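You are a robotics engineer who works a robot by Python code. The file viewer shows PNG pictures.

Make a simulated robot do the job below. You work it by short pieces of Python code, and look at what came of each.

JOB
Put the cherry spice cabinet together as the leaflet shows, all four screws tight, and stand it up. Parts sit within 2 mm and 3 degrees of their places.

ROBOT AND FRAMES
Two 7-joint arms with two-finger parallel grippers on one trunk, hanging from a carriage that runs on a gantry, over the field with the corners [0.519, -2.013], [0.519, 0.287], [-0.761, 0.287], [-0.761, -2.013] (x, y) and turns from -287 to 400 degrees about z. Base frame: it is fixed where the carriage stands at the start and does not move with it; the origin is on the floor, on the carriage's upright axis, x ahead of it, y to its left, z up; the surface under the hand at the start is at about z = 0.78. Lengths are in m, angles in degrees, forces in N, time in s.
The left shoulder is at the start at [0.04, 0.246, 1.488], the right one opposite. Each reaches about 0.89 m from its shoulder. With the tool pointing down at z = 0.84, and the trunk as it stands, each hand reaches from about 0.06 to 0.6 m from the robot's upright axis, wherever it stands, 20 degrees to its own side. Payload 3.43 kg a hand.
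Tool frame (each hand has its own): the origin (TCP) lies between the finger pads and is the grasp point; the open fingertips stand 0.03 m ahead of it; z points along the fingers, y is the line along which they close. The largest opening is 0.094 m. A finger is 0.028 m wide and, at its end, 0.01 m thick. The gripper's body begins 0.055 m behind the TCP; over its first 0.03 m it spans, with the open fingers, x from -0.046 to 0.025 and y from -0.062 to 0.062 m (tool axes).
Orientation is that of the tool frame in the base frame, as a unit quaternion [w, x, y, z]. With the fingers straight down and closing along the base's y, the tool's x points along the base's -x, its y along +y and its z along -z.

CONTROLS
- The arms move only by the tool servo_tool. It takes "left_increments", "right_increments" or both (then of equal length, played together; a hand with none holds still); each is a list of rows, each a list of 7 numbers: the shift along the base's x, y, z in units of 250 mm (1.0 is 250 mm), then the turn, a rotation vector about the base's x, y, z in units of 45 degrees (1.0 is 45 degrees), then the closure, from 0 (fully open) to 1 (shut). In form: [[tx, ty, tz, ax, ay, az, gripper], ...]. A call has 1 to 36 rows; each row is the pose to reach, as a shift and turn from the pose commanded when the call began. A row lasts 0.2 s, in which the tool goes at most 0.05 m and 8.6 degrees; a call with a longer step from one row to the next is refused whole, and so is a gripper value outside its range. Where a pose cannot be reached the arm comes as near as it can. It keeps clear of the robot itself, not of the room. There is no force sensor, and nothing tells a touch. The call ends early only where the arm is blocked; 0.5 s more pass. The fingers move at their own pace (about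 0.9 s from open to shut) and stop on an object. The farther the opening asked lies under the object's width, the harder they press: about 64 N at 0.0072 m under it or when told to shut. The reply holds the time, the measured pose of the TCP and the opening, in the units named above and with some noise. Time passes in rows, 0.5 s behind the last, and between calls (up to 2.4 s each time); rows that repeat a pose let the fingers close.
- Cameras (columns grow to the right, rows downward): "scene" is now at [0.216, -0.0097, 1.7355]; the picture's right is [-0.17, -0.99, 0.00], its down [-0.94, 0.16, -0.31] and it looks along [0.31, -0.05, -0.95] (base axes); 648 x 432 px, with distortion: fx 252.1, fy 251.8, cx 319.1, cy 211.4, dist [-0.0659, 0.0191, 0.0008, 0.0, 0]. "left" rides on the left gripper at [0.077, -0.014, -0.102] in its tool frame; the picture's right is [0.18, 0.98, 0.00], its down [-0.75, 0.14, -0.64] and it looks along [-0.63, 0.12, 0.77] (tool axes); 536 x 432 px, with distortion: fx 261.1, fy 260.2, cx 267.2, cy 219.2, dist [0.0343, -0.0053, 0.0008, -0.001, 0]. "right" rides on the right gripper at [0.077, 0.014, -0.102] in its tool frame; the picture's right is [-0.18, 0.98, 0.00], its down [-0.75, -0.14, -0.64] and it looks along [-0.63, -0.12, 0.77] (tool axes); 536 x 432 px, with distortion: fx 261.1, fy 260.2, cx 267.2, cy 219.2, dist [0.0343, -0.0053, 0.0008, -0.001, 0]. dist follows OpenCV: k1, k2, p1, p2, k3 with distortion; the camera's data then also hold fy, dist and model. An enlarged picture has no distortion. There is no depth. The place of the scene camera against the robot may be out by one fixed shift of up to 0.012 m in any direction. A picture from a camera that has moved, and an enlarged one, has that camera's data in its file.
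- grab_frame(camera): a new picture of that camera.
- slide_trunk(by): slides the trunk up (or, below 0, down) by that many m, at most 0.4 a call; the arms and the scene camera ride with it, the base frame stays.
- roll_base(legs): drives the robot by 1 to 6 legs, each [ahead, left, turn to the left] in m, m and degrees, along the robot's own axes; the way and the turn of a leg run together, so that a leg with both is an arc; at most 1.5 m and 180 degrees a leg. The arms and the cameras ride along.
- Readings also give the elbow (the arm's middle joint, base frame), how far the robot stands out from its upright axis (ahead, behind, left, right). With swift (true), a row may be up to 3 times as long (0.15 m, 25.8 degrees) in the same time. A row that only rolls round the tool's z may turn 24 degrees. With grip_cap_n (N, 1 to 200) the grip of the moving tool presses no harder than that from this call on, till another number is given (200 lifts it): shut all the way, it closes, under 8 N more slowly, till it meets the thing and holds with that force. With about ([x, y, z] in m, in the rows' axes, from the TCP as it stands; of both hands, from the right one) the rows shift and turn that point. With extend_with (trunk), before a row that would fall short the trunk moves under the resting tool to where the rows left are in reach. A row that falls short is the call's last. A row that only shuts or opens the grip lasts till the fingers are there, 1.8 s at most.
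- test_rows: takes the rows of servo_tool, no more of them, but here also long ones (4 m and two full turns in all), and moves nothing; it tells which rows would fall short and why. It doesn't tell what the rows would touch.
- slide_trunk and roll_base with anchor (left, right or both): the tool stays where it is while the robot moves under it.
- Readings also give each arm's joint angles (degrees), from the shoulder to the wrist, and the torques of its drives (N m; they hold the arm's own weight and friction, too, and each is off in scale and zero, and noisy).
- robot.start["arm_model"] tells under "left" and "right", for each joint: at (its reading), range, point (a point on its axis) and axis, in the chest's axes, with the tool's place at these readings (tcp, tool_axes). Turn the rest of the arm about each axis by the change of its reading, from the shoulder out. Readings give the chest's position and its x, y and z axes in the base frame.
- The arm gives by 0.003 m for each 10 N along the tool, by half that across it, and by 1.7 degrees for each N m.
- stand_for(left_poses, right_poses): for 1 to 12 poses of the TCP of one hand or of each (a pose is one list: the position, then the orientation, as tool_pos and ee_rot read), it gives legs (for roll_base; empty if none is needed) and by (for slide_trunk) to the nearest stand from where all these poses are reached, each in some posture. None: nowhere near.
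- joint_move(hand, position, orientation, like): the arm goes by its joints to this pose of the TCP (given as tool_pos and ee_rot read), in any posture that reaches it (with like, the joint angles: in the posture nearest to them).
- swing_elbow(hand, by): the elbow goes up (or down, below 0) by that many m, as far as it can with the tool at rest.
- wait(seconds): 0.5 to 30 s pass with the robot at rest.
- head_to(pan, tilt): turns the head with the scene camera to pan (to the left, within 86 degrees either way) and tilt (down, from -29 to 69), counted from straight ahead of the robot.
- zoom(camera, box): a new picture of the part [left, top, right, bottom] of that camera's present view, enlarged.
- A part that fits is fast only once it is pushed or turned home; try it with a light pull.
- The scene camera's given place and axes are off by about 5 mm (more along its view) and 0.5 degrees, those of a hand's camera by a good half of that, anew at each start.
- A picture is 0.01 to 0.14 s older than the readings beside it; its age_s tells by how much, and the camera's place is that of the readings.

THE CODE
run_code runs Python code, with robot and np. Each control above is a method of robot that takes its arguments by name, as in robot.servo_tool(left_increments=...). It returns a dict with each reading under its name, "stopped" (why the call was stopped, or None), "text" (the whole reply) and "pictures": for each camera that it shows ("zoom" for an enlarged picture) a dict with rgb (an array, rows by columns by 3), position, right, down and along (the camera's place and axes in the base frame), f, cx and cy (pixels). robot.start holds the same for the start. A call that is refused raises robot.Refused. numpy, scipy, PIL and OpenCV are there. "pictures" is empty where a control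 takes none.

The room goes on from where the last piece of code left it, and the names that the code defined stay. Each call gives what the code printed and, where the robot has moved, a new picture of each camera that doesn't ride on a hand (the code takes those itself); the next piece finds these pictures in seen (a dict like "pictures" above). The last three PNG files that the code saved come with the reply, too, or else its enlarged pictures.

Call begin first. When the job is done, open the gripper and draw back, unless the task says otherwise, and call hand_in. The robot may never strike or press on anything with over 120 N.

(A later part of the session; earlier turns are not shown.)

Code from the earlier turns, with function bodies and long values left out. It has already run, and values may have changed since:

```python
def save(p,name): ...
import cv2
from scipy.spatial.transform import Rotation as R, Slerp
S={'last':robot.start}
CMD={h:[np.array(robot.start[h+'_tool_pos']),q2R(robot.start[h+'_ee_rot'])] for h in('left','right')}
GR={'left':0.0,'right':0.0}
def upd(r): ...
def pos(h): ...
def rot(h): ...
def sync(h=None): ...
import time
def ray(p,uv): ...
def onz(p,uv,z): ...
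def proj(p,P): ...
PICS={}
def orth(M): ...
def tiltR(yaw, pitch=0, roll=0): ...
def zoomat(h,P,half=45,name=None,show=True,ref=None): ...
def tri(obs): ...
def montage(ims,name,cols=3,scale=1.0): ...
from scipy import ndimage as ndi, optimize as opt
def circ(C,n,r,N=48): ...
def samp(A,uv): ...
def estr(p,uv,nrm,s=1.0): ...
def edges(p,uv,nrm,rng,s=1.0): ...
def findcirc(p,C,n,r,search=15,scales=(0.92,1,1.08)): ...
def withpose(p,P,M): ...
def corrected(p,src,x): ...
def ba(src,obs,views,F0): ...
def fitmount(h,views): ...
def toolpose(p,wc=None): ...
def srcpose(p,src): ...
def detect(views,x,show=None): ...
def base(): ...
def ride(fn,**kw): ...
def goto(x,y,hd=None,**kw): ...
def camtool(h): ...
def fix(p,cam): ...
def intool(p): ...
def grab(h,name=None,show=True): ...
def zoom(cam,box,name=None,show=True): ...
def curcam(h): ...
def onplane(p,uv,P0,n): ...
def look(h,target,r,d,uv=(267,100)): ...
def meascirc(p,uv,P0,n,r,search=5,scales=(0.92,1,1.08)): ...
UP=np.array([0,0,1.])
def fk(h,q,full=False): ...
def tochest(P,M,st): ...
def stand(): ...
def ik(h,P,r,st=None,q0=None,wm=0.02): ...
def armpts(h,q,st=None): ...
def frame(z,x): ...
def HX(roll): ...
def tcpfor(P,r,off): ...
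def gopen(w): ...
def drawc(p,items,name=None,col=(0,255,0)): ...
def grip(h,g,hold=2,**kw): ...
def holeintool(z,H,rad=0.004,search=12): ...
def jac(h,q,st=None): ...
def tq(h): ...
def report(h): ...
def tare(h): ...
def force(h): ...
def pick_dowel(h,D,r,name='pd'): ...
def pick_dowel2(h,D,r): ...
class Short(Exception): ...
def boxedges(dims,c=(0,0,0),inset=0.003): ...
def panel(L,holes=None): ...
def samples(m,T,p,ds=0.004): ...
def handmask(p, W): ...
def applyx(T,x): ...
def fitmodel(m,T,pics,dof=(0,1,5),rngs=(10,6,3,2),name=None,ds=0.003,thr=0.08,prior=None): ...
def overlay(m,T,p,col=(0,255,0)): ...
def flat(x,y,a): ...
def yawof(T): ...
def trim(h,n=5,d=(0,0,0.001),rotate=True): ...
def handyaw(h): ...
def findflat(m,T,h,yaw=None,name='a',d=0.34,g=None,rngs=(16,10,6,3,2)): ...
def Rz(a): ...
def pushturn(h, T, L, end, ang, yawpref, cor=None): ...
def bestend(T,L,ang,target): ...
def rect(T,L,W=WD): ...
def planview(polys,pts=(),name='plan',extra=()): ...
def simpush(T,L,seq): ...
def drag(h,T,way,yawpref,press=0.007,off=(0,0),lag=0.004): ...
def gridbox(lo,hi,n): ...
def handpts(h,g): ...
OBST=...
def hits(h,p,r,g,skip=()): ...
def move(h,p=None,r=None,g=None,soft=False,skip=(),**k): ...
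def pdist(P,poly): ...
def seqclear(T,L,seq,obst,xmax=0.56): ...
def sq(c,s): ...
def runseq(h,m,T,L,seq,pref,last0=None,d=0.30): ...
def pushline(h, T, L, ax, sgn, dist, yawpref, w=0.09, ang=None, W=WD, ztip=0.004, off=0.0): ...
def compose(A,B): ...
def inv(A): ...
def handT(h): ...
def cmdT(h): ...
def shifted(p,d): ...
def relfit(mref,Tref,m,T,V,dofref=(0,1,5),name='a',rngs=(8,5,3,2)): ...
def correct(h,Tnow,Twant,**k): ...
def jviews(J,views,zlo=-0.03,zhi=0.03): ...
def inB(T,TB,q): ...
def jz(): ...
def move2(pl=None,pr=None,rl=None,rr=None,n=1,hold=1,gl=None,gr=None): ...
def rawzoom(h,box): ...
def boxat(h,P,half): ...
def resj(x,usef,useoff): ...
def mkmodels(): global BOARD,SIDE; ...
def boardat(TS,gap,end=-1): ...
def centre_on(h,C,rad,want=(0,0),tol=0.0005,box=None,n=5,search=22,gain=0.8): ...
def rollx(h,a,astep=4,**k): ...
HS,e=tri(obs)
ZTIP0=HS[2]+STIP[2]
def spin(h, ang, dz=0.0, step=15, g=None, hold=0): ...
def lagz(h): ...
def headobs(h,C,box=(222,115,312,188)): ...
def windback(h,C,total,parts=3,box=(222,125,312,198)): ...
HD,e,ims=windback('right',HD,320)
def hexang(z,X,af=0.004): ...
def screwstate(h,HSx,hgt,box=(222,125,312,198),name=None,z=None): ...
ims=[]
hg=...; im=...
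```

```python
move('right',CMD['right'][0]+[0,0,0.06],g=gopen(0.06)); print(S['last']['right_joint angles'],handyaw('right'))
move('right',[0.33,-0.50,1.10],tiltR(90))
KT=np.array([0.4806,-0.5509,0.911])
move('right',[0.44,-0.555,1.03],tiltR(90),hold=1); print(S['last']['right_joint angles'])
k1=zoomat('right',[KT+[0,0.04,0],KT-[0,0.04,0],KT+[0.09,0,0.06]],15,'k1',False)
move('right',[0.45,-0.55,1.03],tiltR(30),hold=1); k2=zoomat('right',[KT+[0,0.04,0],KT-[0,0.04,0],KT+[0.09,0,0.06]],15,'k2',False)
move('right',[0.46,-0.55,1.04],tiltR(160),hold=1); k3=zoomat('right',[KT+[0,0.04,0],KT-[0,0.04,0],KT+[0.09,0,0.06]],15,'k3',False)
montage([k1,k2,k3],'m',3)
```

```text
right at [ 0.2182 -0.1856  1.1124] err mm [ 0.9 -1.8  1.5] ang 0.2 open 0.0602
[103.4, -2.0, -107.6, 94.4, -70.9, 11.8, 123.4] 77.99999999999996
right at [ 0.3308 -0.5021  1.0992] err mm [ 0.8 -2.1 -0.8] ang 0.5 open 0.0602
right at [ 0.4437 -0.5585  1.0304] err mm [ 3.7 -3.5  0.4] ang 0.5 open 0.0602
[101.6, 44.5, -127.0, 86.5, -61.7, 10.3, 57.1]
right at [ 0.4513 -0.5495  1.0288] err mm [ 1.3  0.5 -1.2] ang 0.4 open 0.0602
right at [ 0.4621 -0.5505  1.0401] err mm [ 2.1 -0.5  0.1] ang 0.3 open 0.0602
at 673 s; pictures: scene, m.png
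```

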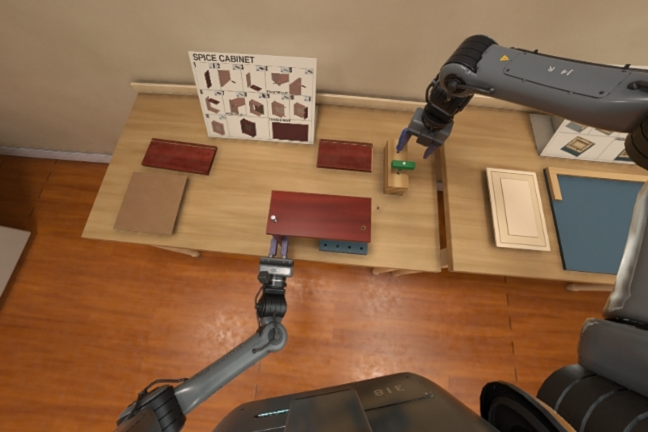

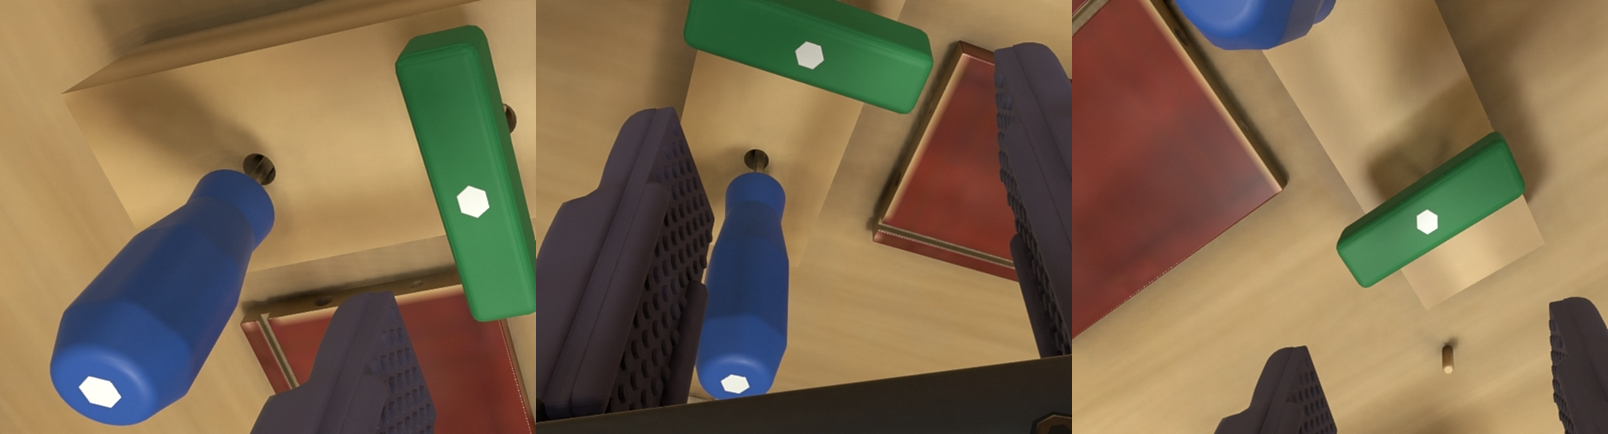

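```python
def blob(p,uv,rad=25,thr=None):
    im=p['rgb'].astype(float); m=im.min(2); u,v=int(uv[0]),int(uv[1]); sub=m[max(0,v-rad):v+rad,max(0,u-rad):u+rad]
    t=(m[v,u]+np.percentile(sub,10))/2; lab,_=ndi.label(sub>t); l=lab[v-max(0,v-rad),u-max(0,u-rad)]; c=ndi.center_of_mass(lab==l)
    return np.array([c[1]+max(0,u-rad),c[0]+max(0,v-rad)])
KT,e=tri([(k1,blob(k1,(473,201))),(k2,blob(k2,(809-536,55))),(k3,blob(k3,(1427-1072,222)))]); print('T top',KT,e)
BT,e=tri([(k1,blob(k1,(100,392),30)),(k2,blob(k2,(735-536,384)))]); print('blue top',BT,e)
BH,e=tri([(k1,(259,169)),(k2,(756-536,160))]); print('blue hole',BH,e)
print('T hole',onz(k1,[(501,119)],BH[2]),onz(PICS['t1'],[(241,129)],BH[2]))
# top face outline in k3
im=k3['rgb'].astype(int); g=((im[...,1]-im[...,0])>30)&((im[...,1]-im[...,2])>15); ys,xs=np.nonzero(g); Q=onz(k3,np.c_[xs,ys],KT[2]-0.002)[:,:2]
rc=cv2.minAreaRect((Q*1000).astype(np.float32)); print(rc)
im=k1['rgb'].astype(int); g=((im[...,1]-im[...,0])>30)&((im[...,1]-im[...,2])>15); ys,xs=np.nonzero(g); Q=onz(k1,np.c_[xs,ys],KT[2]-0.002)[:,:2]
print(cv2.minAreaRect((Q*1000).astype(np.float32)))
print([hexang(k,KT,0.0075) for k in(k1,k2,k3)])
```

```text
T top [ 0.4713 -0.5531  0.9161] [0.0004 0.0003 0.0002]
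blue top [ 0.5562 -0.5483  0.975 ] [0.0001 0.0001]
blue hole [ 0.5539 -0.5529  0.8483] [0.0001 0.0001]
T hole [[ 0.4681 -0.5533  0.8483]] [[ 0.4694 -0.5566  0.8483]]
((471.4776306152344, -553.464111328125), (21.169437408447266, 74.45993041992188), 0.012392379343509674)
((469.8055419921875, -555.05810546875), (23.712732315063477, 77.74523162841797), 0.04060293361544609)
[np.float64(29.789846431985662), np.float64(30.068120091750355), np.float64(29.979009382939214)]
at 673 s; pictures: none, as the robot has not moved
```

```python
OBST['blue']=((0.54,-0.568,0.78),(0.572,-0.53,0.978)); OBST['green']=((0.459,-0.592,0.78),(0.483,-0.515,0.918)); OBST['stand']=((0.415,-0.595,0.78),(0.63,-0.505,0.85))
r=tiltR(90)
move('right',[0.46,-0.553,1.0],r,g=gopen(0.04)); trim('right',5)
move('right',KT+[-0.001,0,0.045],r,hold=1)
move('right',KT+[-0.001,0,0.0095],r,step=0.012,hold=1,skip=('green',))
def keymark(h='right'):
    z=zoom(h,[215,130,335,227]); c=blob(z,proj(z,KT)[0],45); X=onz(z,c,KT[2])[0]; t=z['TR'].T@(X-z['TP']); print('  mark in tool',t*1000); return z,t
z,t=keymark(); save(z,'a.png')
```

```text
right at [ 0.462  -0.5544  1.0005] err mm [ 2.  -1.4  0.5] ang 0.4 open 0.0401
right trim mm [ 1.04 -0.18  0.3 ] deg [ 0.24 -0.24  0.  ]
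right at [ 0.4701 -0.5538  0.9606] err mm [-0.2 -0.7 -0.5] ang 0.6 open 0.0401
right at [ 0.47   -0.5544  0.9263] err mm [-0.3 -1.3  0.7] ang 0.5 open 0.0401
  mark in tool [-0.1476 -1.3007  9.5862]
at 682 s; pictures: scene, a.png
```

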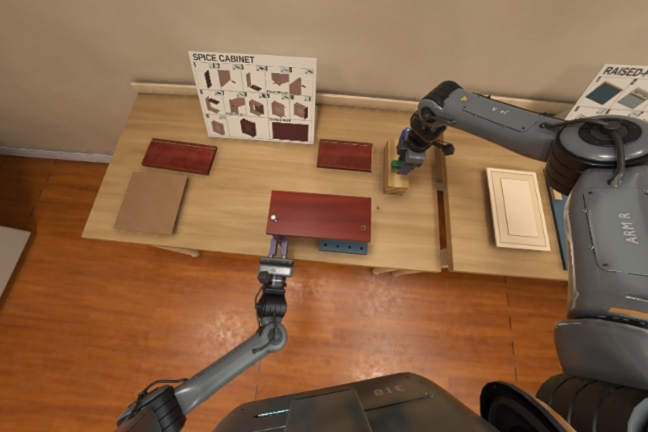

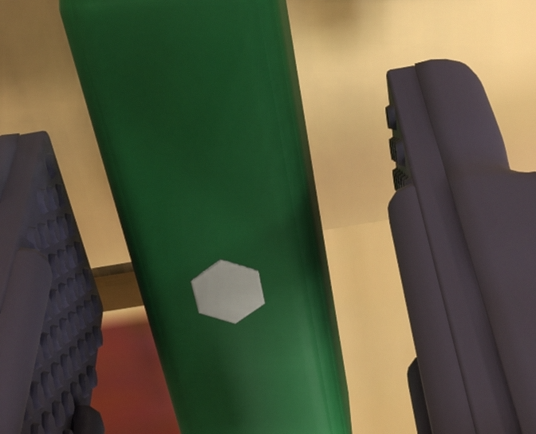

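```python
grip('right',gopen(0.022)); grip('right',1.0,3); tare('right'); z1,t=keymark()
KHOME=(CMD['right'][0].copy(),CMD['right'][1])
move('right',CMD['right'][0]+[0,0,0.03],step=0.006,hold=1,skip=('green',)); report('right'); print(force('right')[:3])
move('right',CMD['right'][0]+[0,0,0.06],step=0.012,hold=1); del OBST['green']
a=grab('right'); b=zoom('right',[200,70,340,183]); c=zoom('scene',[370,100,460,200]); montage([a,b,c],'m',3)
```

```text
right opening 0.0223 None
right opening 0.021 None
  mark in tool [ 0.0313 -0.4947  9.62  ]
right at [ 0.4711 -0.5534  0.9558] err mm [ 0.8 -0.3  0.2] ang 0.4 open 0.021
right cmd [ 0.4703 -0.5531  0.9556] read-cmd [ 0.8 -0.3  0.2] rot [-0.32  0.16  0.  ] tq [19.77  1.15  8.69 -1.57 -0.14  0.28  0.01] open 0.021
[ 0.6104 -0.6398 -0.0644]
right at [ 0.4696 -0.5532  1.0167] err mm [-0.7 -0.1  1.1] ang 0.3 open 0.021
at 692 s; pictures: scene, m.png
```

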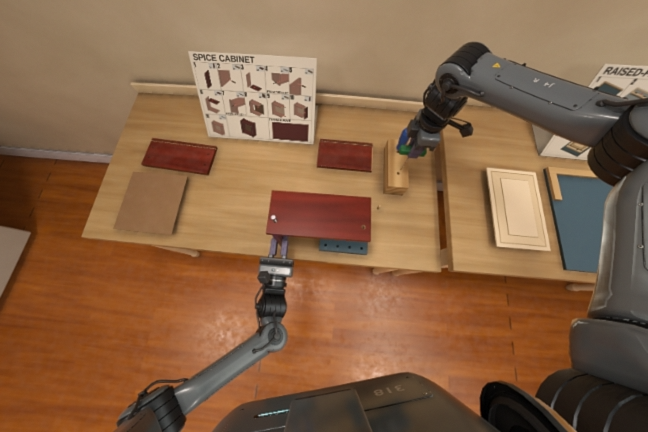

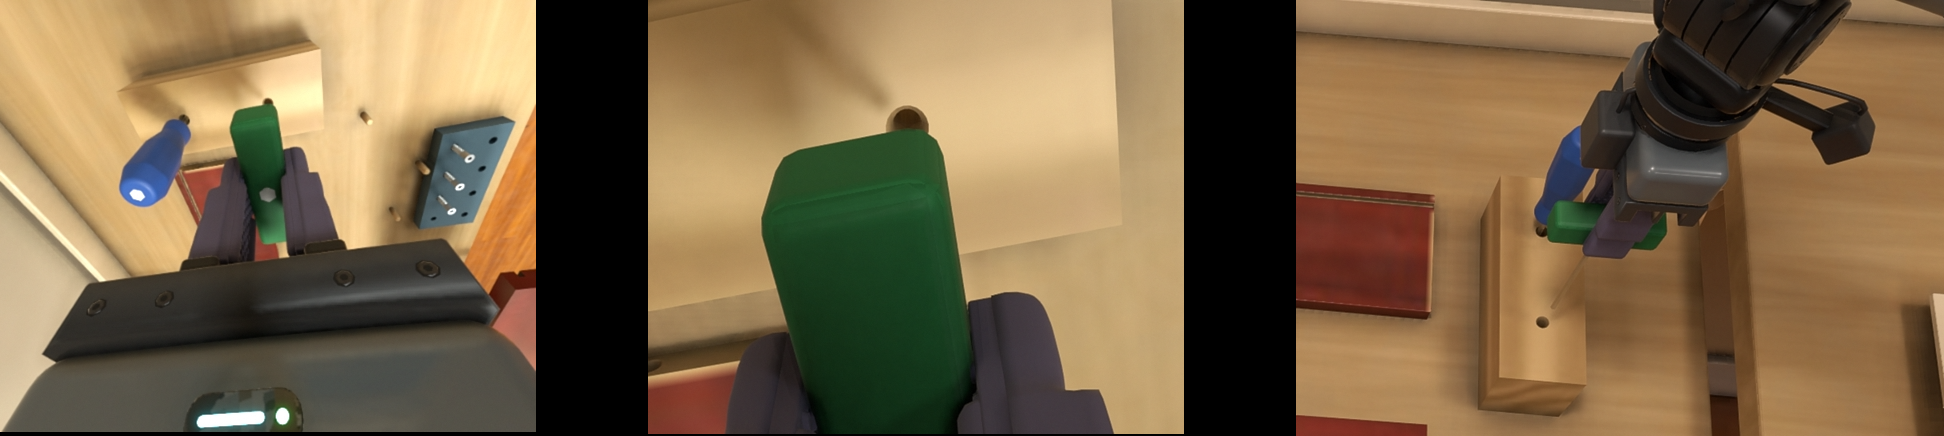

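```python
z=zoom('right',[200,70,340,183]); KH=meascirc(z,(258,126),[0,0,0.8483],UP,0.0045,6); print('hole in tool',z['TR'].T@(KH-z['TP']))
tare('right')
for dz in(0.075,0.065,0.058,0.05,0.04,0.025,0.01,0.001):
    move('right',KHOME[0]+[0,0,dz],step=0.008,quiet=True,hold=1); e=(pos('right')-CMD['right'][0])*1000; print(dz,np.round(e,1),np.round(force('right')[:3],1))
    if e[2]>3.5: raise Short('contact')
grip('right',gopen(0.04),3); z1,t=keymark()
move('right',KHOME[0]+[0,0,0.04],step=0.015)
move('right',KHOME[0]+[0,0,0.075],g=0); move('right',None,tiltR(0),hold=1,astep=12); print(S['last']['right_joint angles'])
z=zoomat('right',[KT+[0,0.04,0],KT-[0,0.04,0]],15); c=blob(z,proj(z,KT)[0],30); print(onz(z,c,KT[2])); save(z,'a.png'); print(hexang(z,onz(z,c,KT[2])[0],0.0075))
```

```text
circ [ 0.4666 -0.5529  0.8483] d 9.29 q 0.38
hole in tool [-0.0012  0.0017  0.1679]
0.075 [-1.1 -0.4  0. ] [-0.3 -0.7  0.6]
0.065 [-1.2 -1.4  0.1] [-0.5 -0.2  0.8]
0.058 [ 0.1 -0.4  0.9] [ 1.1  0.  -0.8]
0.05 [ 0.6 -0.8 -0.1] [-0.8 -0.3  1.1]
0.04 [-0.5  0.  -0.1] [1.1 0.3 0.5]
0.025 [ 0.1 -1.3  0.7] [0.8 0.3 0.2]
0.01 [1.6 0.5 0. ] [0.8 0.9 0.2]
0.001 [-0.1  0.5 -0.7] [ 1.3  1.5 -0.8]
right opening 0.0401 None
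  mark in tool [ 0.2989  0.7935 10.0134]
right at [ 0.471  -0.5528  0.965 ] err mm [ 0.7  0.3 -0.6] ang 0.3 open 0.0401
right at [ 0.4716 -0.5537  1.0019] err mm [ 1.3 -0.6  1.3] ang 0.3 open 0.094
right at [ 0.4693 -0.5524  1.0008] err mm [-1.   0.7  0.2] ang 0.5 open 0.094
[80.0, 43.6, -96.0, 71.2, -75.4, -2.5, 132.9]
[[ 0.4684 -0.553   0.9161]]
38.26225604155704
at 705 s; pictures: scene, a.png
```

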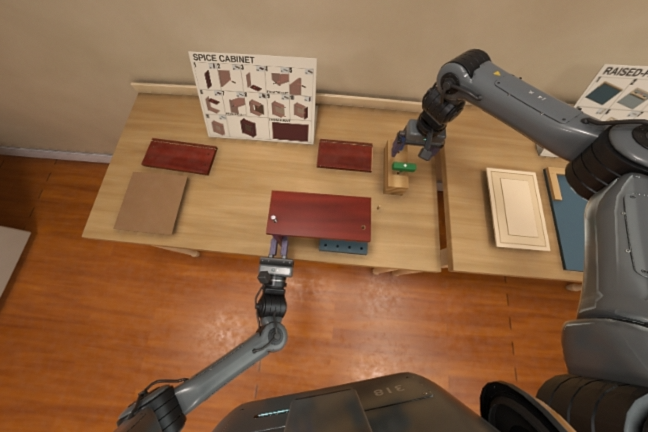

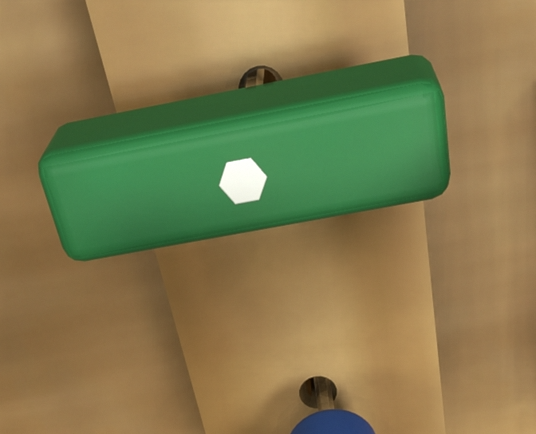

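```python
def greenrect(z,h_):
    im=z['rgb'].astype(int); g=((im[...,1]-im[...,0])>25)&((im[...,1]-im[...,2])>12); ys,xs=np.nonzero(g); Q=onz(z,np.c_[xs,ys],h_)[:,:2]
    return cv2.minAreaRect((Q*1000).astype(np.float32))
print(greenrect(z,KT[2]-0.002))
KT=np.array([0.4684,-0.553,0.9161]); r=tiltR(0)
move('right',KT+[0,0,0.04],r,hold=1,quiet=True); move('right',KT+[0,0,0.0098],r,step=0.01,hold=1)
for i in range(4):
    z1,t=keymark()
    if abs(t[0])<0.0005 and abs(t[1])<0.0015: break
    move('right',CMD['right'][0]+z1['TR']@np.array([t[0],t[1]+0.0005,0])*0.7+[0,0,0.0006*(-1)**i],hold=1,quiet=True)
grip('right',gopen(0.076)); grip('right',1.0,3); z1,t=keymark()
KHOME=(CMD['right'][0].copy(),CMD['right'][1]); tare('right')
move('right',CMD['right'][0]+[0,0,0.03],step=0.006,hold=1); print(force('right')[:3])
move('right',CMD['right'][0]+[0,0,0.06],step=0.012,hold=1)
a=grab('right'); b=zoom('right',[222,75,312,148]); z2=zoom('right',[215,130,335,227]); montage([a,b,z2],'m',3)
```

```text
((461.0793762207031, -556.3624267578125), (74.87712097167969, 25.952396392822266), 89.69210815429688)
right at [ 0.4694 -0.553   0.9267] err mm [1.  0.  0.8] ang 0.5 open 0.094
  mark in tool [-1.0833  0.9795 10.7045]
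  mark in tool [ 1.1325 -0.9049 10.9091]
  mark in tool [-0.842  -0.4765 10.0755]
  mark in tool [ 0.7835 -0.1745 10.7444]
right opening 0.0761 None
right opening 0.0749 None
  mark in tool [ 3.0193 -0.2664  9.7903]
right at [ 0.4689 -0.5519  0.9561] err mm [0.5 0.1 0.2] ang 0.4 open 0.0749
[-0.6073 -0.8816 -0.2167]
right at [ 0.4679 -0.5533  1.0163] err mm [-0.5 -1.3  0.4] ang 0.4 open 0.0749
at 717 s; pictures: scene, m.png
```

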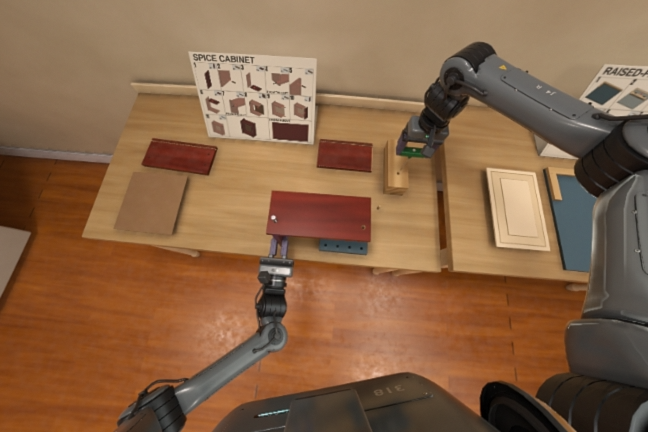

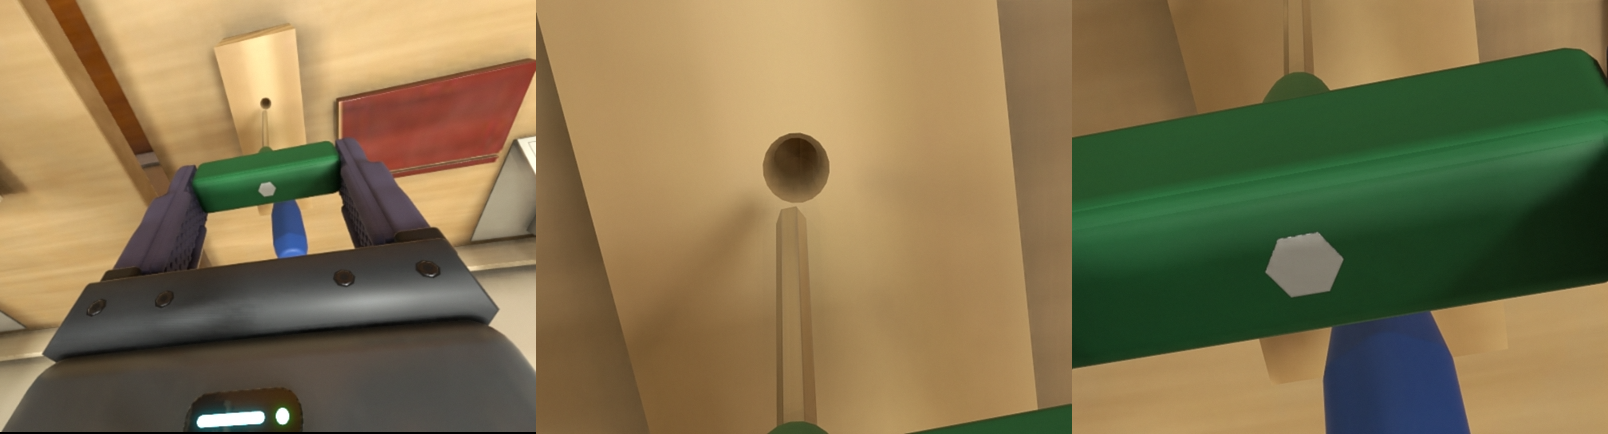

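```python
move('right',[0.36,-0.55,1.06],r); move('right',[0.33,-0.50,1.22],tiltR(60))
move('right',[0.15,-0.25,1.22],tiltR(90)); move('right',[0.155,-0.24,1.085],tiltR(90),step=0.02,hold=1)
KV=[]
for yaw in(90,180,270,360):
    move('right',None,tiltR(yaw),astep=15,hold=1,quiet=True)
    zr=zoom('right',[222,75,312,148]); zl=zoomat('left',zr['TP']+[0,0,-0.14],60); KV.append((zl,zr))
montage([drawc(zl,[[zr['TP']+zr['TR']@[0,0,0.1],zr['TP']+zr['TR']@[0,0,0.14]]]) for zl,zr in KV]+[zr for zl,zr in KV],'m',4,0.8)
```

```text
right at [ 0.3563 -0.5519  1.0618] err mm [-3.7 -1.9  1.8] ang 0.4 open 0.0749
right at [ 0.3298 -0.5018  1.2223] err mm [-0.2 -1.8  2.3] ang 0.3 open 0.0749
right at [ 0.1503 -0.2494  1.2192] err mm [ 0.3  0.6 -0.8] ang 0.4 open 0.0749
right at [ 0.1539 -0.2393  1.0853] err mm [-1.1  0.7  0.3] ang 0.4 open 0.0749
at 732 s; pictures: scene, m.png
```

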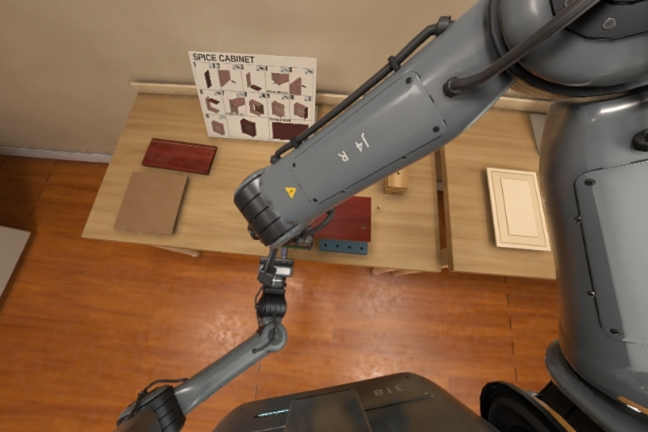

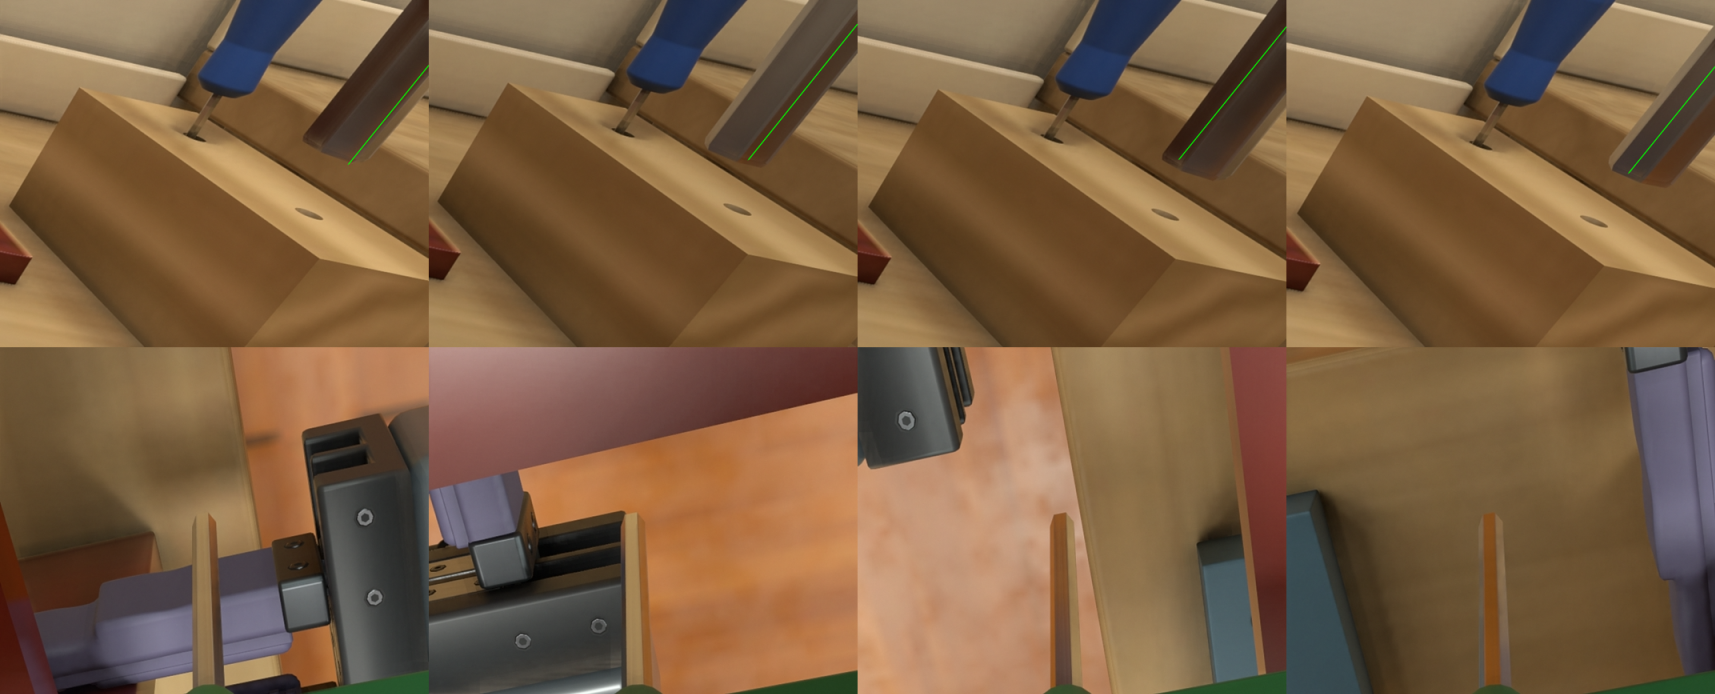

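```python
tips=np.array([(328,152),(733-429,157),(1192-858,170),(1640-1287,177)])/0.8
def f(x): return np.concatenate([(proj(zl,zr['TP']+zr['TR']@x[:3]+np.r_[x[3:5],0])[0]-u) for (zl,zr),u in zip(KV,tips)]+[x[3:5]*5000])
s=opt.least_squares(f,[0,0,0.14,0,0],x_scale=0.001); print(s.x*1000,s.fun)
zr=KV[3][1]; print(onplane(intool(zr),[((1490-1287)/0.8,(513-347)/0.8)],[0,0,s.x[2]],UP)*1000)
zk=zoom('right',[240,95,290,135]); zs=zoom('right',[215,100,335,197])
print(onplane(intool(zs),[blob(zs,(233,400),45)],[0,0,0.0098],UP)*1000)
montage([zk,zs],'m',2)
```

```text
[ -0.3226  -1.4637 140.0717   0.0963   0.0831] [-0.0512  4.394  -2.0387  0.7202  1.8332 -2.5451  0.3647 -2.4679  0.4817  0.4157]
[[  1.5184  -1.617  140.0717]]
[[ 3.2219 -0.2325  9.8   ]]
at 732 s; pictures: m.png
```

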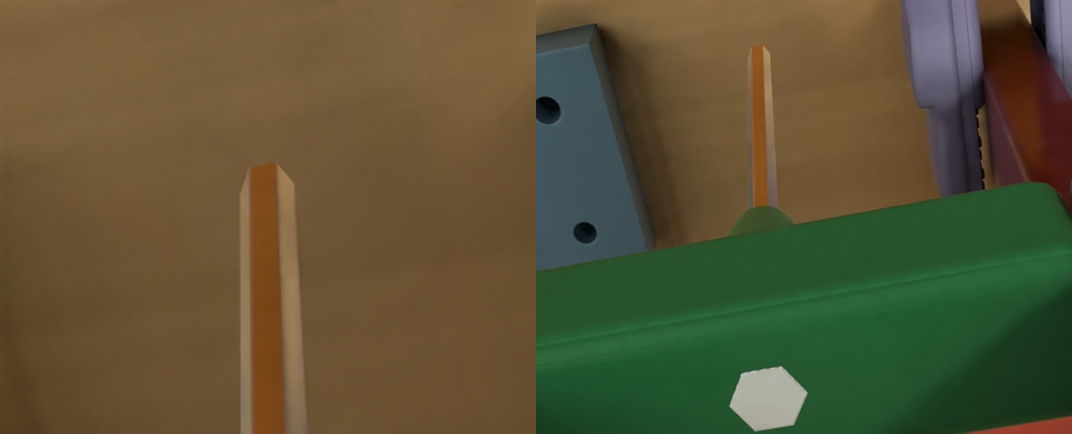

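```python
def setkey(tip,top):
    global KTIP,RK
    KTIP=np.array(tip,float); RK=frame(KTIP-np.array(top,float),[1,0,0])
setkey([-0.00035,-0.0015,0.1401],[0.0032,-0.0002,0.0098])
def keypose(tip,yaw):
    r=tiltR(yaw)*RK.inv(); return np.array(tip)-r.apply(KTIP),r
KS={'yaw':360.0}
def keytip(): return CMD['right'][0]+CMD['right'][1].apply(KTIP)
def keymove(tip=None,yaw=None,astep=8.4,step=0.03,hold=1,prof=None):
    h='right'; t0=keytip(); y0=KS['yaw']; tip=t0 if tip is None else np.array(tip,float); yaw=y0 if yaw is None else yaw
    n=max(1,int(np.ceil(abs(yaw-y0)/astep)),int(np.ceil(np.linalg.norm(tip-t0)/step))); i0=0
    while i0<n:
        i1=min(n,i0+ (18 if n>20 else n)); p0,r0=CMD[h]; rows=[]
        for i in range(i0+1,i1+1):
            p,r=keypose(t0+(tip-t0)*i/n,y0+(yaw-y0)*i/n); rows.append([*((p-p0)/0.25),*(np.degrees((r*r0.inv()).as_rotvec())/45),GR[h]])
        if i1==n: rows+=[rows[-1]]*hold
        res=upd(robot.servo_tool(right_increments=rows)); CMD[h]=[p,r]; KS['yaw']=y0+(yaw-y0)*i1/n; i0=i1
        bad=[l for l in res['text'].split('\n') if 'out of reach' in l or 'block' in l or 'short' in l]
        if res['stopped'] or bad:
            print('!!!',res['stopped'],bad); sync(h); yy=handyaw(h); KS['yaw']=yy+360*np.round((KS['yaw']-yy)/360); raise Short(h)
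    return res
KBOX=[237,90,297,138]
def keylook(HD,search=20):
    z=zoom('right',KBOX); f=findcirc(z,HD,UP,0.00495,search,(0.98,1,1.02))
    X=onz(z,f['c'],HD[2])[0]; tipw=z['TP']+z['TR']@KTIP; a=hexang(z,X)
    return z,X,X-tipw,a,f['q']
HD=np.array([0.2175,-0.1853,HS[2]+0.0307])
move('right',[0.155,-0.24,1.20],tiltR(360),step=0.02); KS['yaw']=360
move('right',*keypose(HD+[0,0,0.025],365.7)); KS['yaw']=365.7; print(S['last']['right_joint angles'])
trim('right',4)
keymove(HD+[0,0,0.012]); z1,X,e,a,q=keylook(HD); print(X,e*1000,a,q)
keymove(HD+[0,0,0.003]); z2,X,e,a,q=keylook(HD); print(X,e*1000,a,q)
montage([z1,z2],'m',2)
```

```text
right at [ 0.1547 -0.2405  1.2005] err mm [-0.3 -0.5  0.5] ang 0.5 open 0.0749
right at [ 0.2228 -0.1845  1.1984] err mm [ 1.9  0.4 -0.6] ang 0.3 open 0.0749
[131.3, -6.2, -123.4, 99.6, -44.0, 35.8, -152.2]
right trim mm [-0.61 -0.57 -0.84] deg [ 0.07  0.11 -0.42]
[ 0.2178 -0.1852  1.0339] [  0.6678   0.5594 -13.1694] 37.81249964568697 0.8125
[ 0.2165 -0.1853  1.0339] [ 0.0978 -0.0705 -3.9526] 40.5439118514671 0.8333333333333334
at 740 s; pictures: scene, m.png
```

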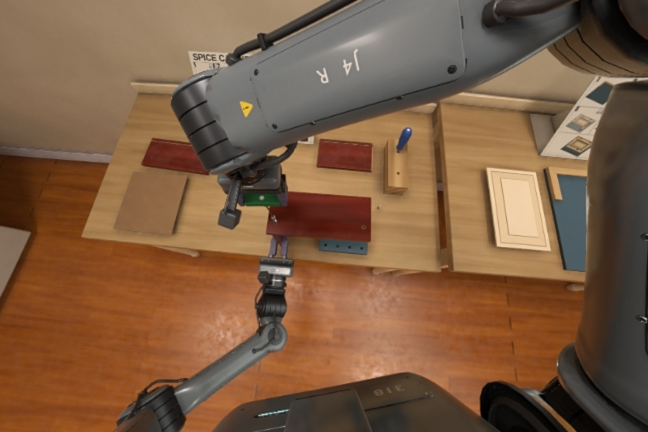

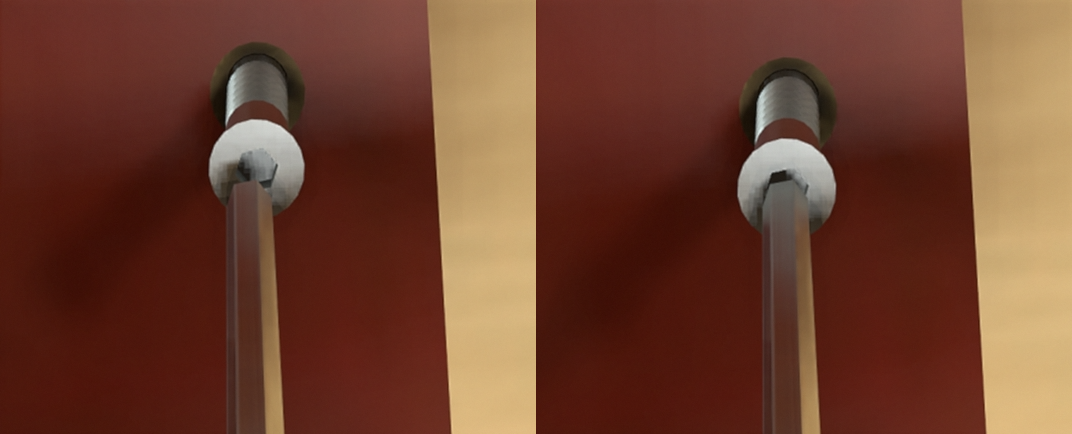

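```python
def tipz(z=None): return (pos('right')+rot('right').apply(KTIP))[2] if z is None else (z['TP']+z['TR']@KTIP)[2]
keymove(HD+[0,0,0.0015]); tare('right'); ims=[]
for d in(0.0005,0.002,0.0035,0.005,0.0065,0.008):
    keymove(HD+[0,0,-d]); z,X,e,a,q=keylook(HD); ims.append(z['rgb'][60:300,150:370]); w=force('right')
    print(d,'depth %.1f'%((HD[2]-tipz(z))*1000),'lat',np.round(e[:2]*1000,2),'F',np.round(w[:3],1))
    if HD[2]-d-tipz(z)<-0.003: break
montage([cv2.resize(i,None,fx=2,fy=2,interpolation=cv2.INTER_CUBIC) for i in ims],'m',3)
```

```text
0.0005 depth -0.4 lat [0.23 0.29] F [-0.4  0.6 -0.5]
0.002 depth 1.0 lat [ 0.14 -0.25] F [ 1.3  0.4 -0.5]
0.0035 depth 2.1 lat [ 0.27 -0.25] F [1.  1.8 0.6]
0.005 depth 3.7 lat [-0.18 -0.22] F [0.5 0.4 1.9]
0.0065 depth 3.5 lat [-0.15 -0.22] F [1.2 0.8 6.8]
0.008 depth 3.5 lat [-0.15 -0.23] F [-0.3  0.8 13.3]
at 746 s; pictures: scene, m.png
```

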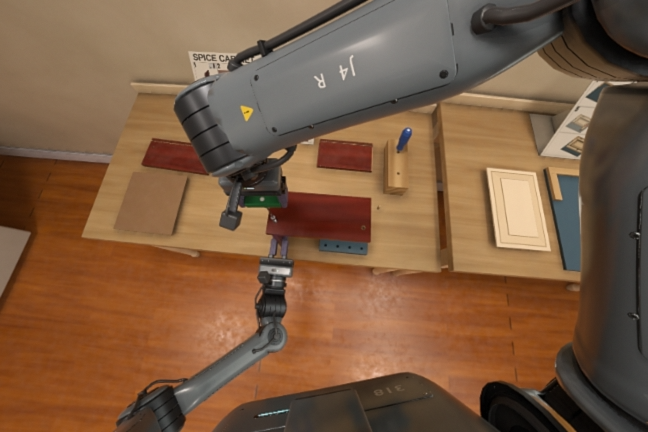

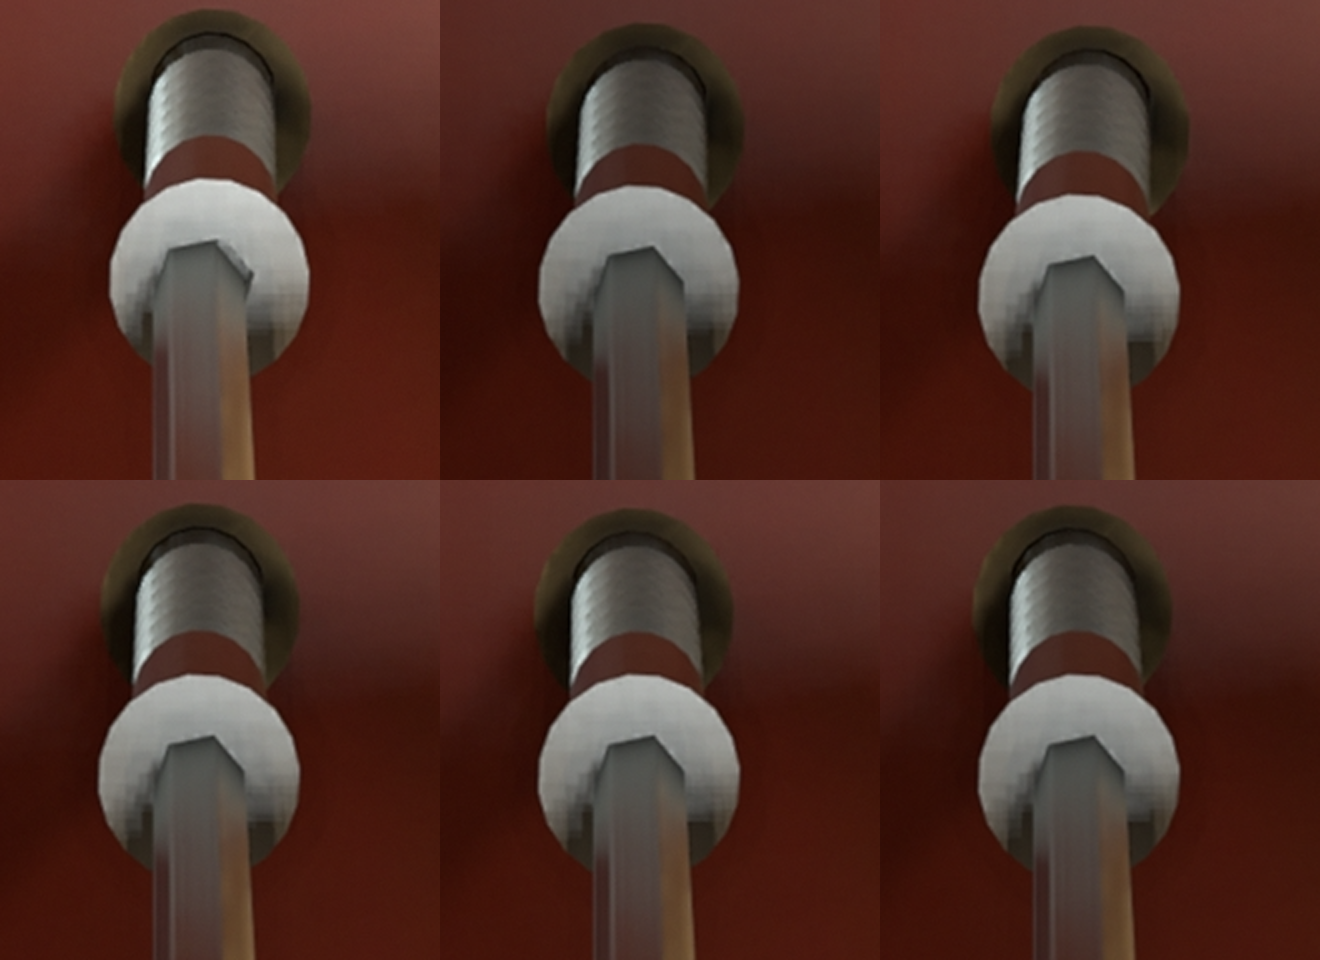

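```python
def keystate(HSx,hg,name=None):
    z=zoom('right',KBOX); C=z['TP']+z['TR']@KTIP; C[2]=HSx[2]+hg
    f=findcirc(z,C,UP,0.00495,14,(0.98,1,1.02)); X=onz(z,f['c'],C[2])[0]
    hh=np.nan
    if hg>0.002:
        C0=X.copy(); C0[2]=HSx[2]; g=findcirc(z,C0,UP,0.0055,9,(1,))
        if g:
            H0=onz(z,g['c'],HSx[2])[0]; v=ray(z,f['c'])[0]; s=((H0-z['position'])[:2]@v[:2])/(v[:2]@v[:2]); hh=(z['position']+v*s)[2]-H0[2]
    return z,f['c'],hh,X
z,c,hh,X=keystate(HS,0.0307); SEATPX=c; print(c,hh)
keymove(HD+[0,0,-0.0068]); ims=[]
for k in range(4):
    keymove(keytip()+[0,0,-0.000625],KS['yaw']-75); z,c,hh,X=keystate(HS,0.0307-0.000625*(k+1)); ims.append(z)
    print('yaw %.0f'%KS['yaw'],'px',np.round(c-SEATPX,1),'h %.2f'%(hh*1000),'tip above %.1f'%((tipz(z)-HS[2])*1000),'lag %.2f'%lagz('right'),'t7',tq('right')[6],'j7',S['last']['right_joint angles'][6],'X',X[:2],'L',pos('left'))
montage(ims,'m',2)
```

```text
[249.0484 209.6909] 0.030578905236579246
yaw 291 px [0.2 0.2] h 29.08 tip above 27.7 lag 0.91 t7 0.28 j7 -83.5 X [ 0.2172 -0.1852] L [ 0.1886 -0.1837  0.8856]
yaw 216 px [0.3 0.3] h 29.00 tip above 26.8 lag 0.78 t7 0.26 j7 -12.1 X [ 0.2175 -0.185 ] L [ 0.1886 -0.1838  0.8856]
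yaw 141 px [0.4 0.3] h 28.65 tip above 25.9 lag 0.88 t7 0.23 j7 62.9 X [ 0.2175 -0.1839] L [ 0.1886 -0.1837  0.8856]
yaw 66 px [0.3 0.3] h 28.15 tip above 24.8 lag 0.64 t7 0.26 j7 135.2 X [ 0.2182 -0.1848] L [ 0.1887 -0.1837  0.8856]
at 756 s; pictures: scene, m.png
```

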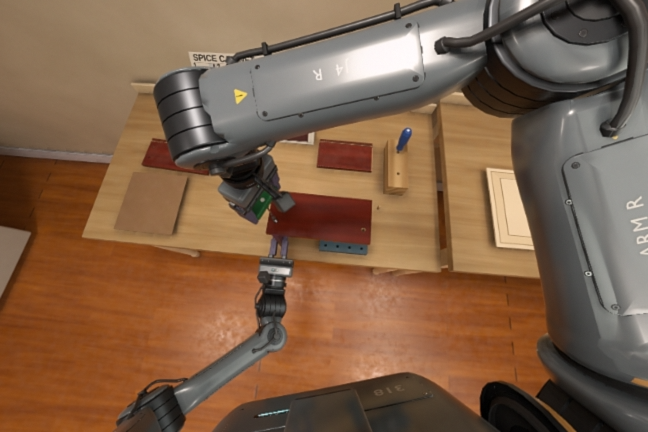

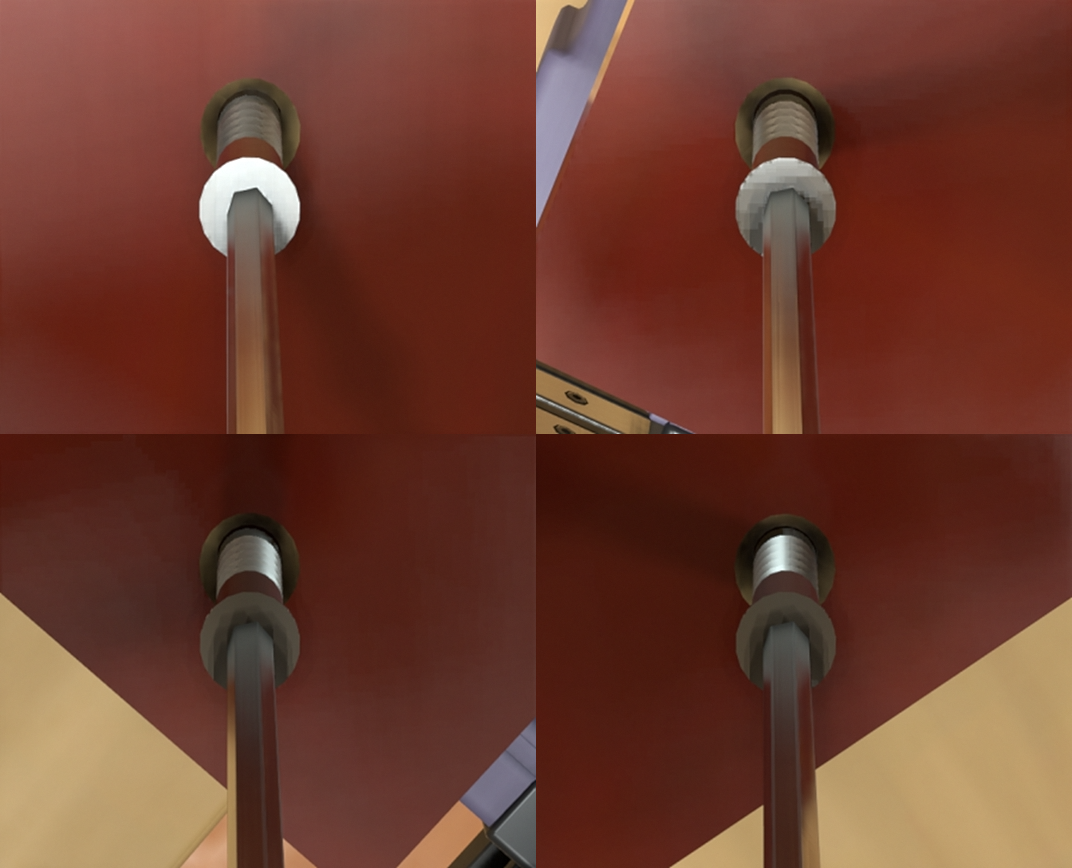

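```python
SC={'HS':HS.copy(),'h':0.02815,'xy':np.array([0.2175,-0.1849]),'y0':365.7}
def seat(verbose=True):
    HSx=SC['HS']
    for attempt in range(4):
        HDx=np.array([*SC['xy'],HSx[2]+SC['h']]); tg=[]
        keymove(HDx+[0,0,0.003])
        for i in range(3):
            z,X,e,a,q=keylook(HDx,14); tg.append(keytip()[:2]+e[:2])
            if np.linalg.norm(e[:2])<0.0006 or i==2: break
            keymove([*np.mean(tg,0),HDx[2]+0.003-0.0007*(i+1)])
        xy=0.5*np.mean(tg,0)+0.5*SC['xy']; SC['xy']=xy
        keymove([*xy,HDx[2]-0.002],step=0.002,hold=0); keymove([*xy,HDx[2]-0.006],step=0.002)
        z,c,hh,X=keystate(HSx,SC['h']); dpx=c-SEATPX; dep=HDx[2]-tipz(z)
        if verbose: print('  seat try',attempt,'hover e',np.round(e[:2]*1000,2),'px',np.round(dpx,1),'depth %.1f'%(dep*1000))
        if np.linalg.norm(dpx)<2.5 and dep>0.0012: return z
        S['fail']=z
    raise Short('not seated')
def turn(total,part=100,pre=0.0062,tmax=0.65,verbose=False):
    HSx=SC['HS']; n=int(np.ceil(total/part)); 
    for k in range(n):
        SC['h']-=0.003*total/n/360
        keymove([*SC['xy'],HSx[2]+SC['h']-pre],KS['yaw']-total/n)
        if verbose: print('    yaw %.0f lag %.2f t7 %.2f'%(KS['yaw'],lagz('right'),tq('right')[6]))
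        if tq('right')[6]>tmax: print('  torque high',tq('right')[6],lagz('right')); break
    z,c,hh,X=keystate(HSx,SC['h'])
    print('  turned: px',np.round(c-SEATPX,1),'h pred %.2f meas %.2f'%(SC['h']*1000,hh*1000),'tip %.1f'%((tipz(z)-HSx[2])*1000),'lag %.2f'%lagz('right'),'t7',tq('right')[6],'j7',S['last']['right_joint angles'][6])
    if np.isfinite(hh) and SC['h']>0.005:
        if abs(hh-SC['h'])>0.0016: S['fail']=z; raise Short('height mismatch')
        SC['h']=0.6*SC['h']+0.4*hh
    if np.linalg.norm(c-SEATPX)>3.5: S['fail']=z; raise Short('key left the socket')
    return z
def unseat(back=300):
    HSx=SC['HS']
    keymove([*SC['xy'],HSx[2]+SC['h']-0.0035],KS['yaw']+1.5,hold=0); keymove([*SC['xy'],HSx[2]+SC['h']+0.008],step=0.004,hold=0)
    keymove(None,KS['yaw']-1.5+back,hold=0)
def strokes(n,hmin=0.003):
    ims=[]
    for i in range(n):
        if SC['h']-0.0025<hmin: break
        unseat(); seat(); ims.append(turn(300)['rgb'][20:300,130:390])
    if ims: montage(ims,'m',5)
t=time.time(); strokes(3); print(time.time()-t)
```

```text
seat try 0 hover e [0.35 0.36] px [ 0.9 -0.1] depth 2.0
  turned: px [1.3 0.8] h pred 25.65 meas 25.52 tip 23.3 lag 0.95 t7 0.36 j7 135.3
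  seat try 0 hover e [-0.45  0.21] px [ 1.8 -0.1] depth 1.9
  turned: px [2.1 1.2] h pred 23.10 meas 23.22 tip 21.1 lag 1.47 t7 0.42 j7 134.2
  seat try 0 hover e [-0.05 -0.13] px [ 2.6 -0.5] depth 2.6
  seat try 1 hover e [-0.21 -0.18] px [ 2.7 -0.5] depth 1.9
  seat try 2 hover e [-0.05  0.52] px [ 2.8 -0.2] depth 2.8
  seat try 3 hover e [-0.83  0.36] px [ 3.  -0.5] depth 2.2
Traceback (most recent call last):
  File "code111", line 43, in <module>
    t=time.time(); strokes(3); print(time.time()-t)
                   ~~~~~~~^^^
  File "code111", line 41, in strokes
    unseat(); seat(); ims.append(turn(300)['rgb'][20:300,130:390])
              ~~~~^^
  File "code111", line 18, in seat
    raise Short('not seated')
Short: not seated
at 825 s; pictures: scene, 1033_zoom.png, 1035_zoom.png, 1038_zoom.png
```

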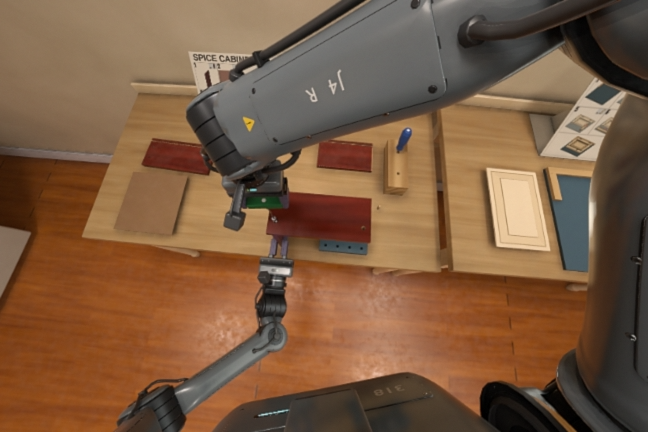

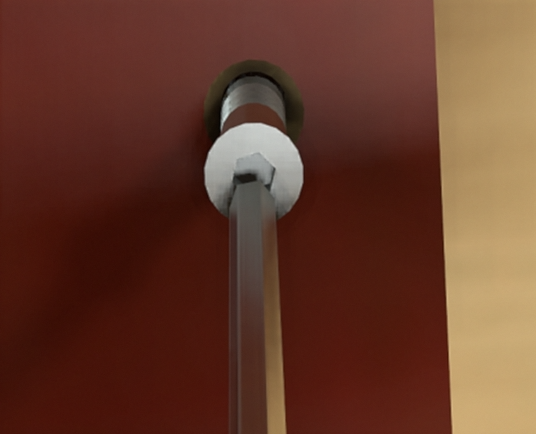

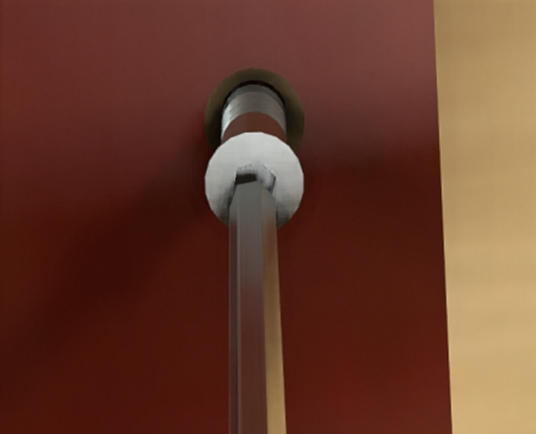

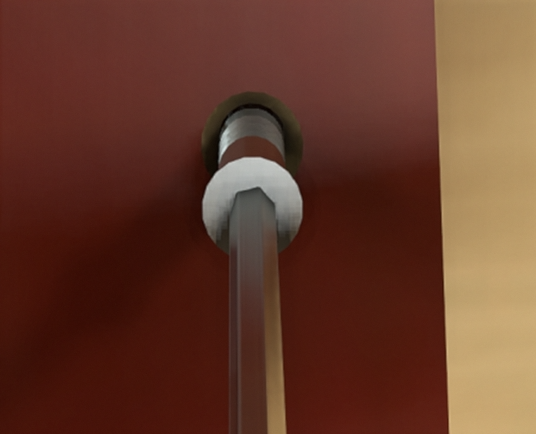

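```python
def handlepose():
    zs=zoom('right',[215,130,335,227]); q=intool(zs); c=blob(zs,proj(q,[0.0032,0,0.0098])[0],45); m=onplane(q,[c],[0,0,0.0098],UP)[0]
    print('  mark',np.round(m*1000,2),'open',S['last']['right_opening']); return zs,m
z,c,hh,X=keystate(HS,SC['h']); SEATPX=c
_turn=turn
def turn(*a,**k):
    global SEATPX
    z=_turn(*a,**k); f=findcirc(z,(z['TP']+z['TR']@KTIP)*[1,1,0]+[0,0,SC['HS'][2]+SC['h']],UP,0.00495,14,(0.98,1,1.02)); SEATPX=f['c']; print('   L',pos('left'),'rot',np.round(np.degrees((rot('left')*CMD['left'][1].inv()).as_rotvec()),2),S['last']['left_opening']); return z
zs,m=handlepose()
turn(300,verbose=True); strokes(2); zs2,m=handlepose(); montage([zs,zs2],'a',2)
```

```text
mark [ 3.24 -0.24  9.8 ] open 0.0749
    yaw 266 lag 1.23 t7 0.43
    yaw 166 lag 1.09 t7 0.40
    yaw 66 lag 1.31 t7 0.44
  turned: px [0.2 1.7] h pred 20.64 meas 20.40 tip 18.3 lag 1.31 t7 0.44 j7 133.9
   L [ 0.1892 -0.1837  0.8855] rot [ 0.01 -0.57 -0.61] 0.0199
  seat try 0 hover e [-0.35 -0.41] px [ 0.3 -1.8] depth 1.9
  turned: px [ 0.5 -0.8] h pred 18.05 meas 17.94 tip 16.8 lag 1.47 t7 0.54 j7 134.3
   L [ 0.1886 -0.1838  0.8852] rot [ 0.01 -0.57 -0.61] 0.0199
  seat try 0 hover e [ 0.6  -0.38] px [ 0.5 -1.9] depth 1.9
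  torque high 0.68 1.4465612487399409
  turned: px [ 0.6 -0.2] h pred 16.34 meas 16.85 tip 14.3 lag 1.45 t7 0.68 j7 36.7
   L [ 0.1892 -0.1847  0.8845] rot [ 0.09 -0.73 -0.53] 0.0199
  mark [ 3.13 -0.27  9.8 ] open 0.0749
at 877 s; pictures: scene, m.png, a.png
```

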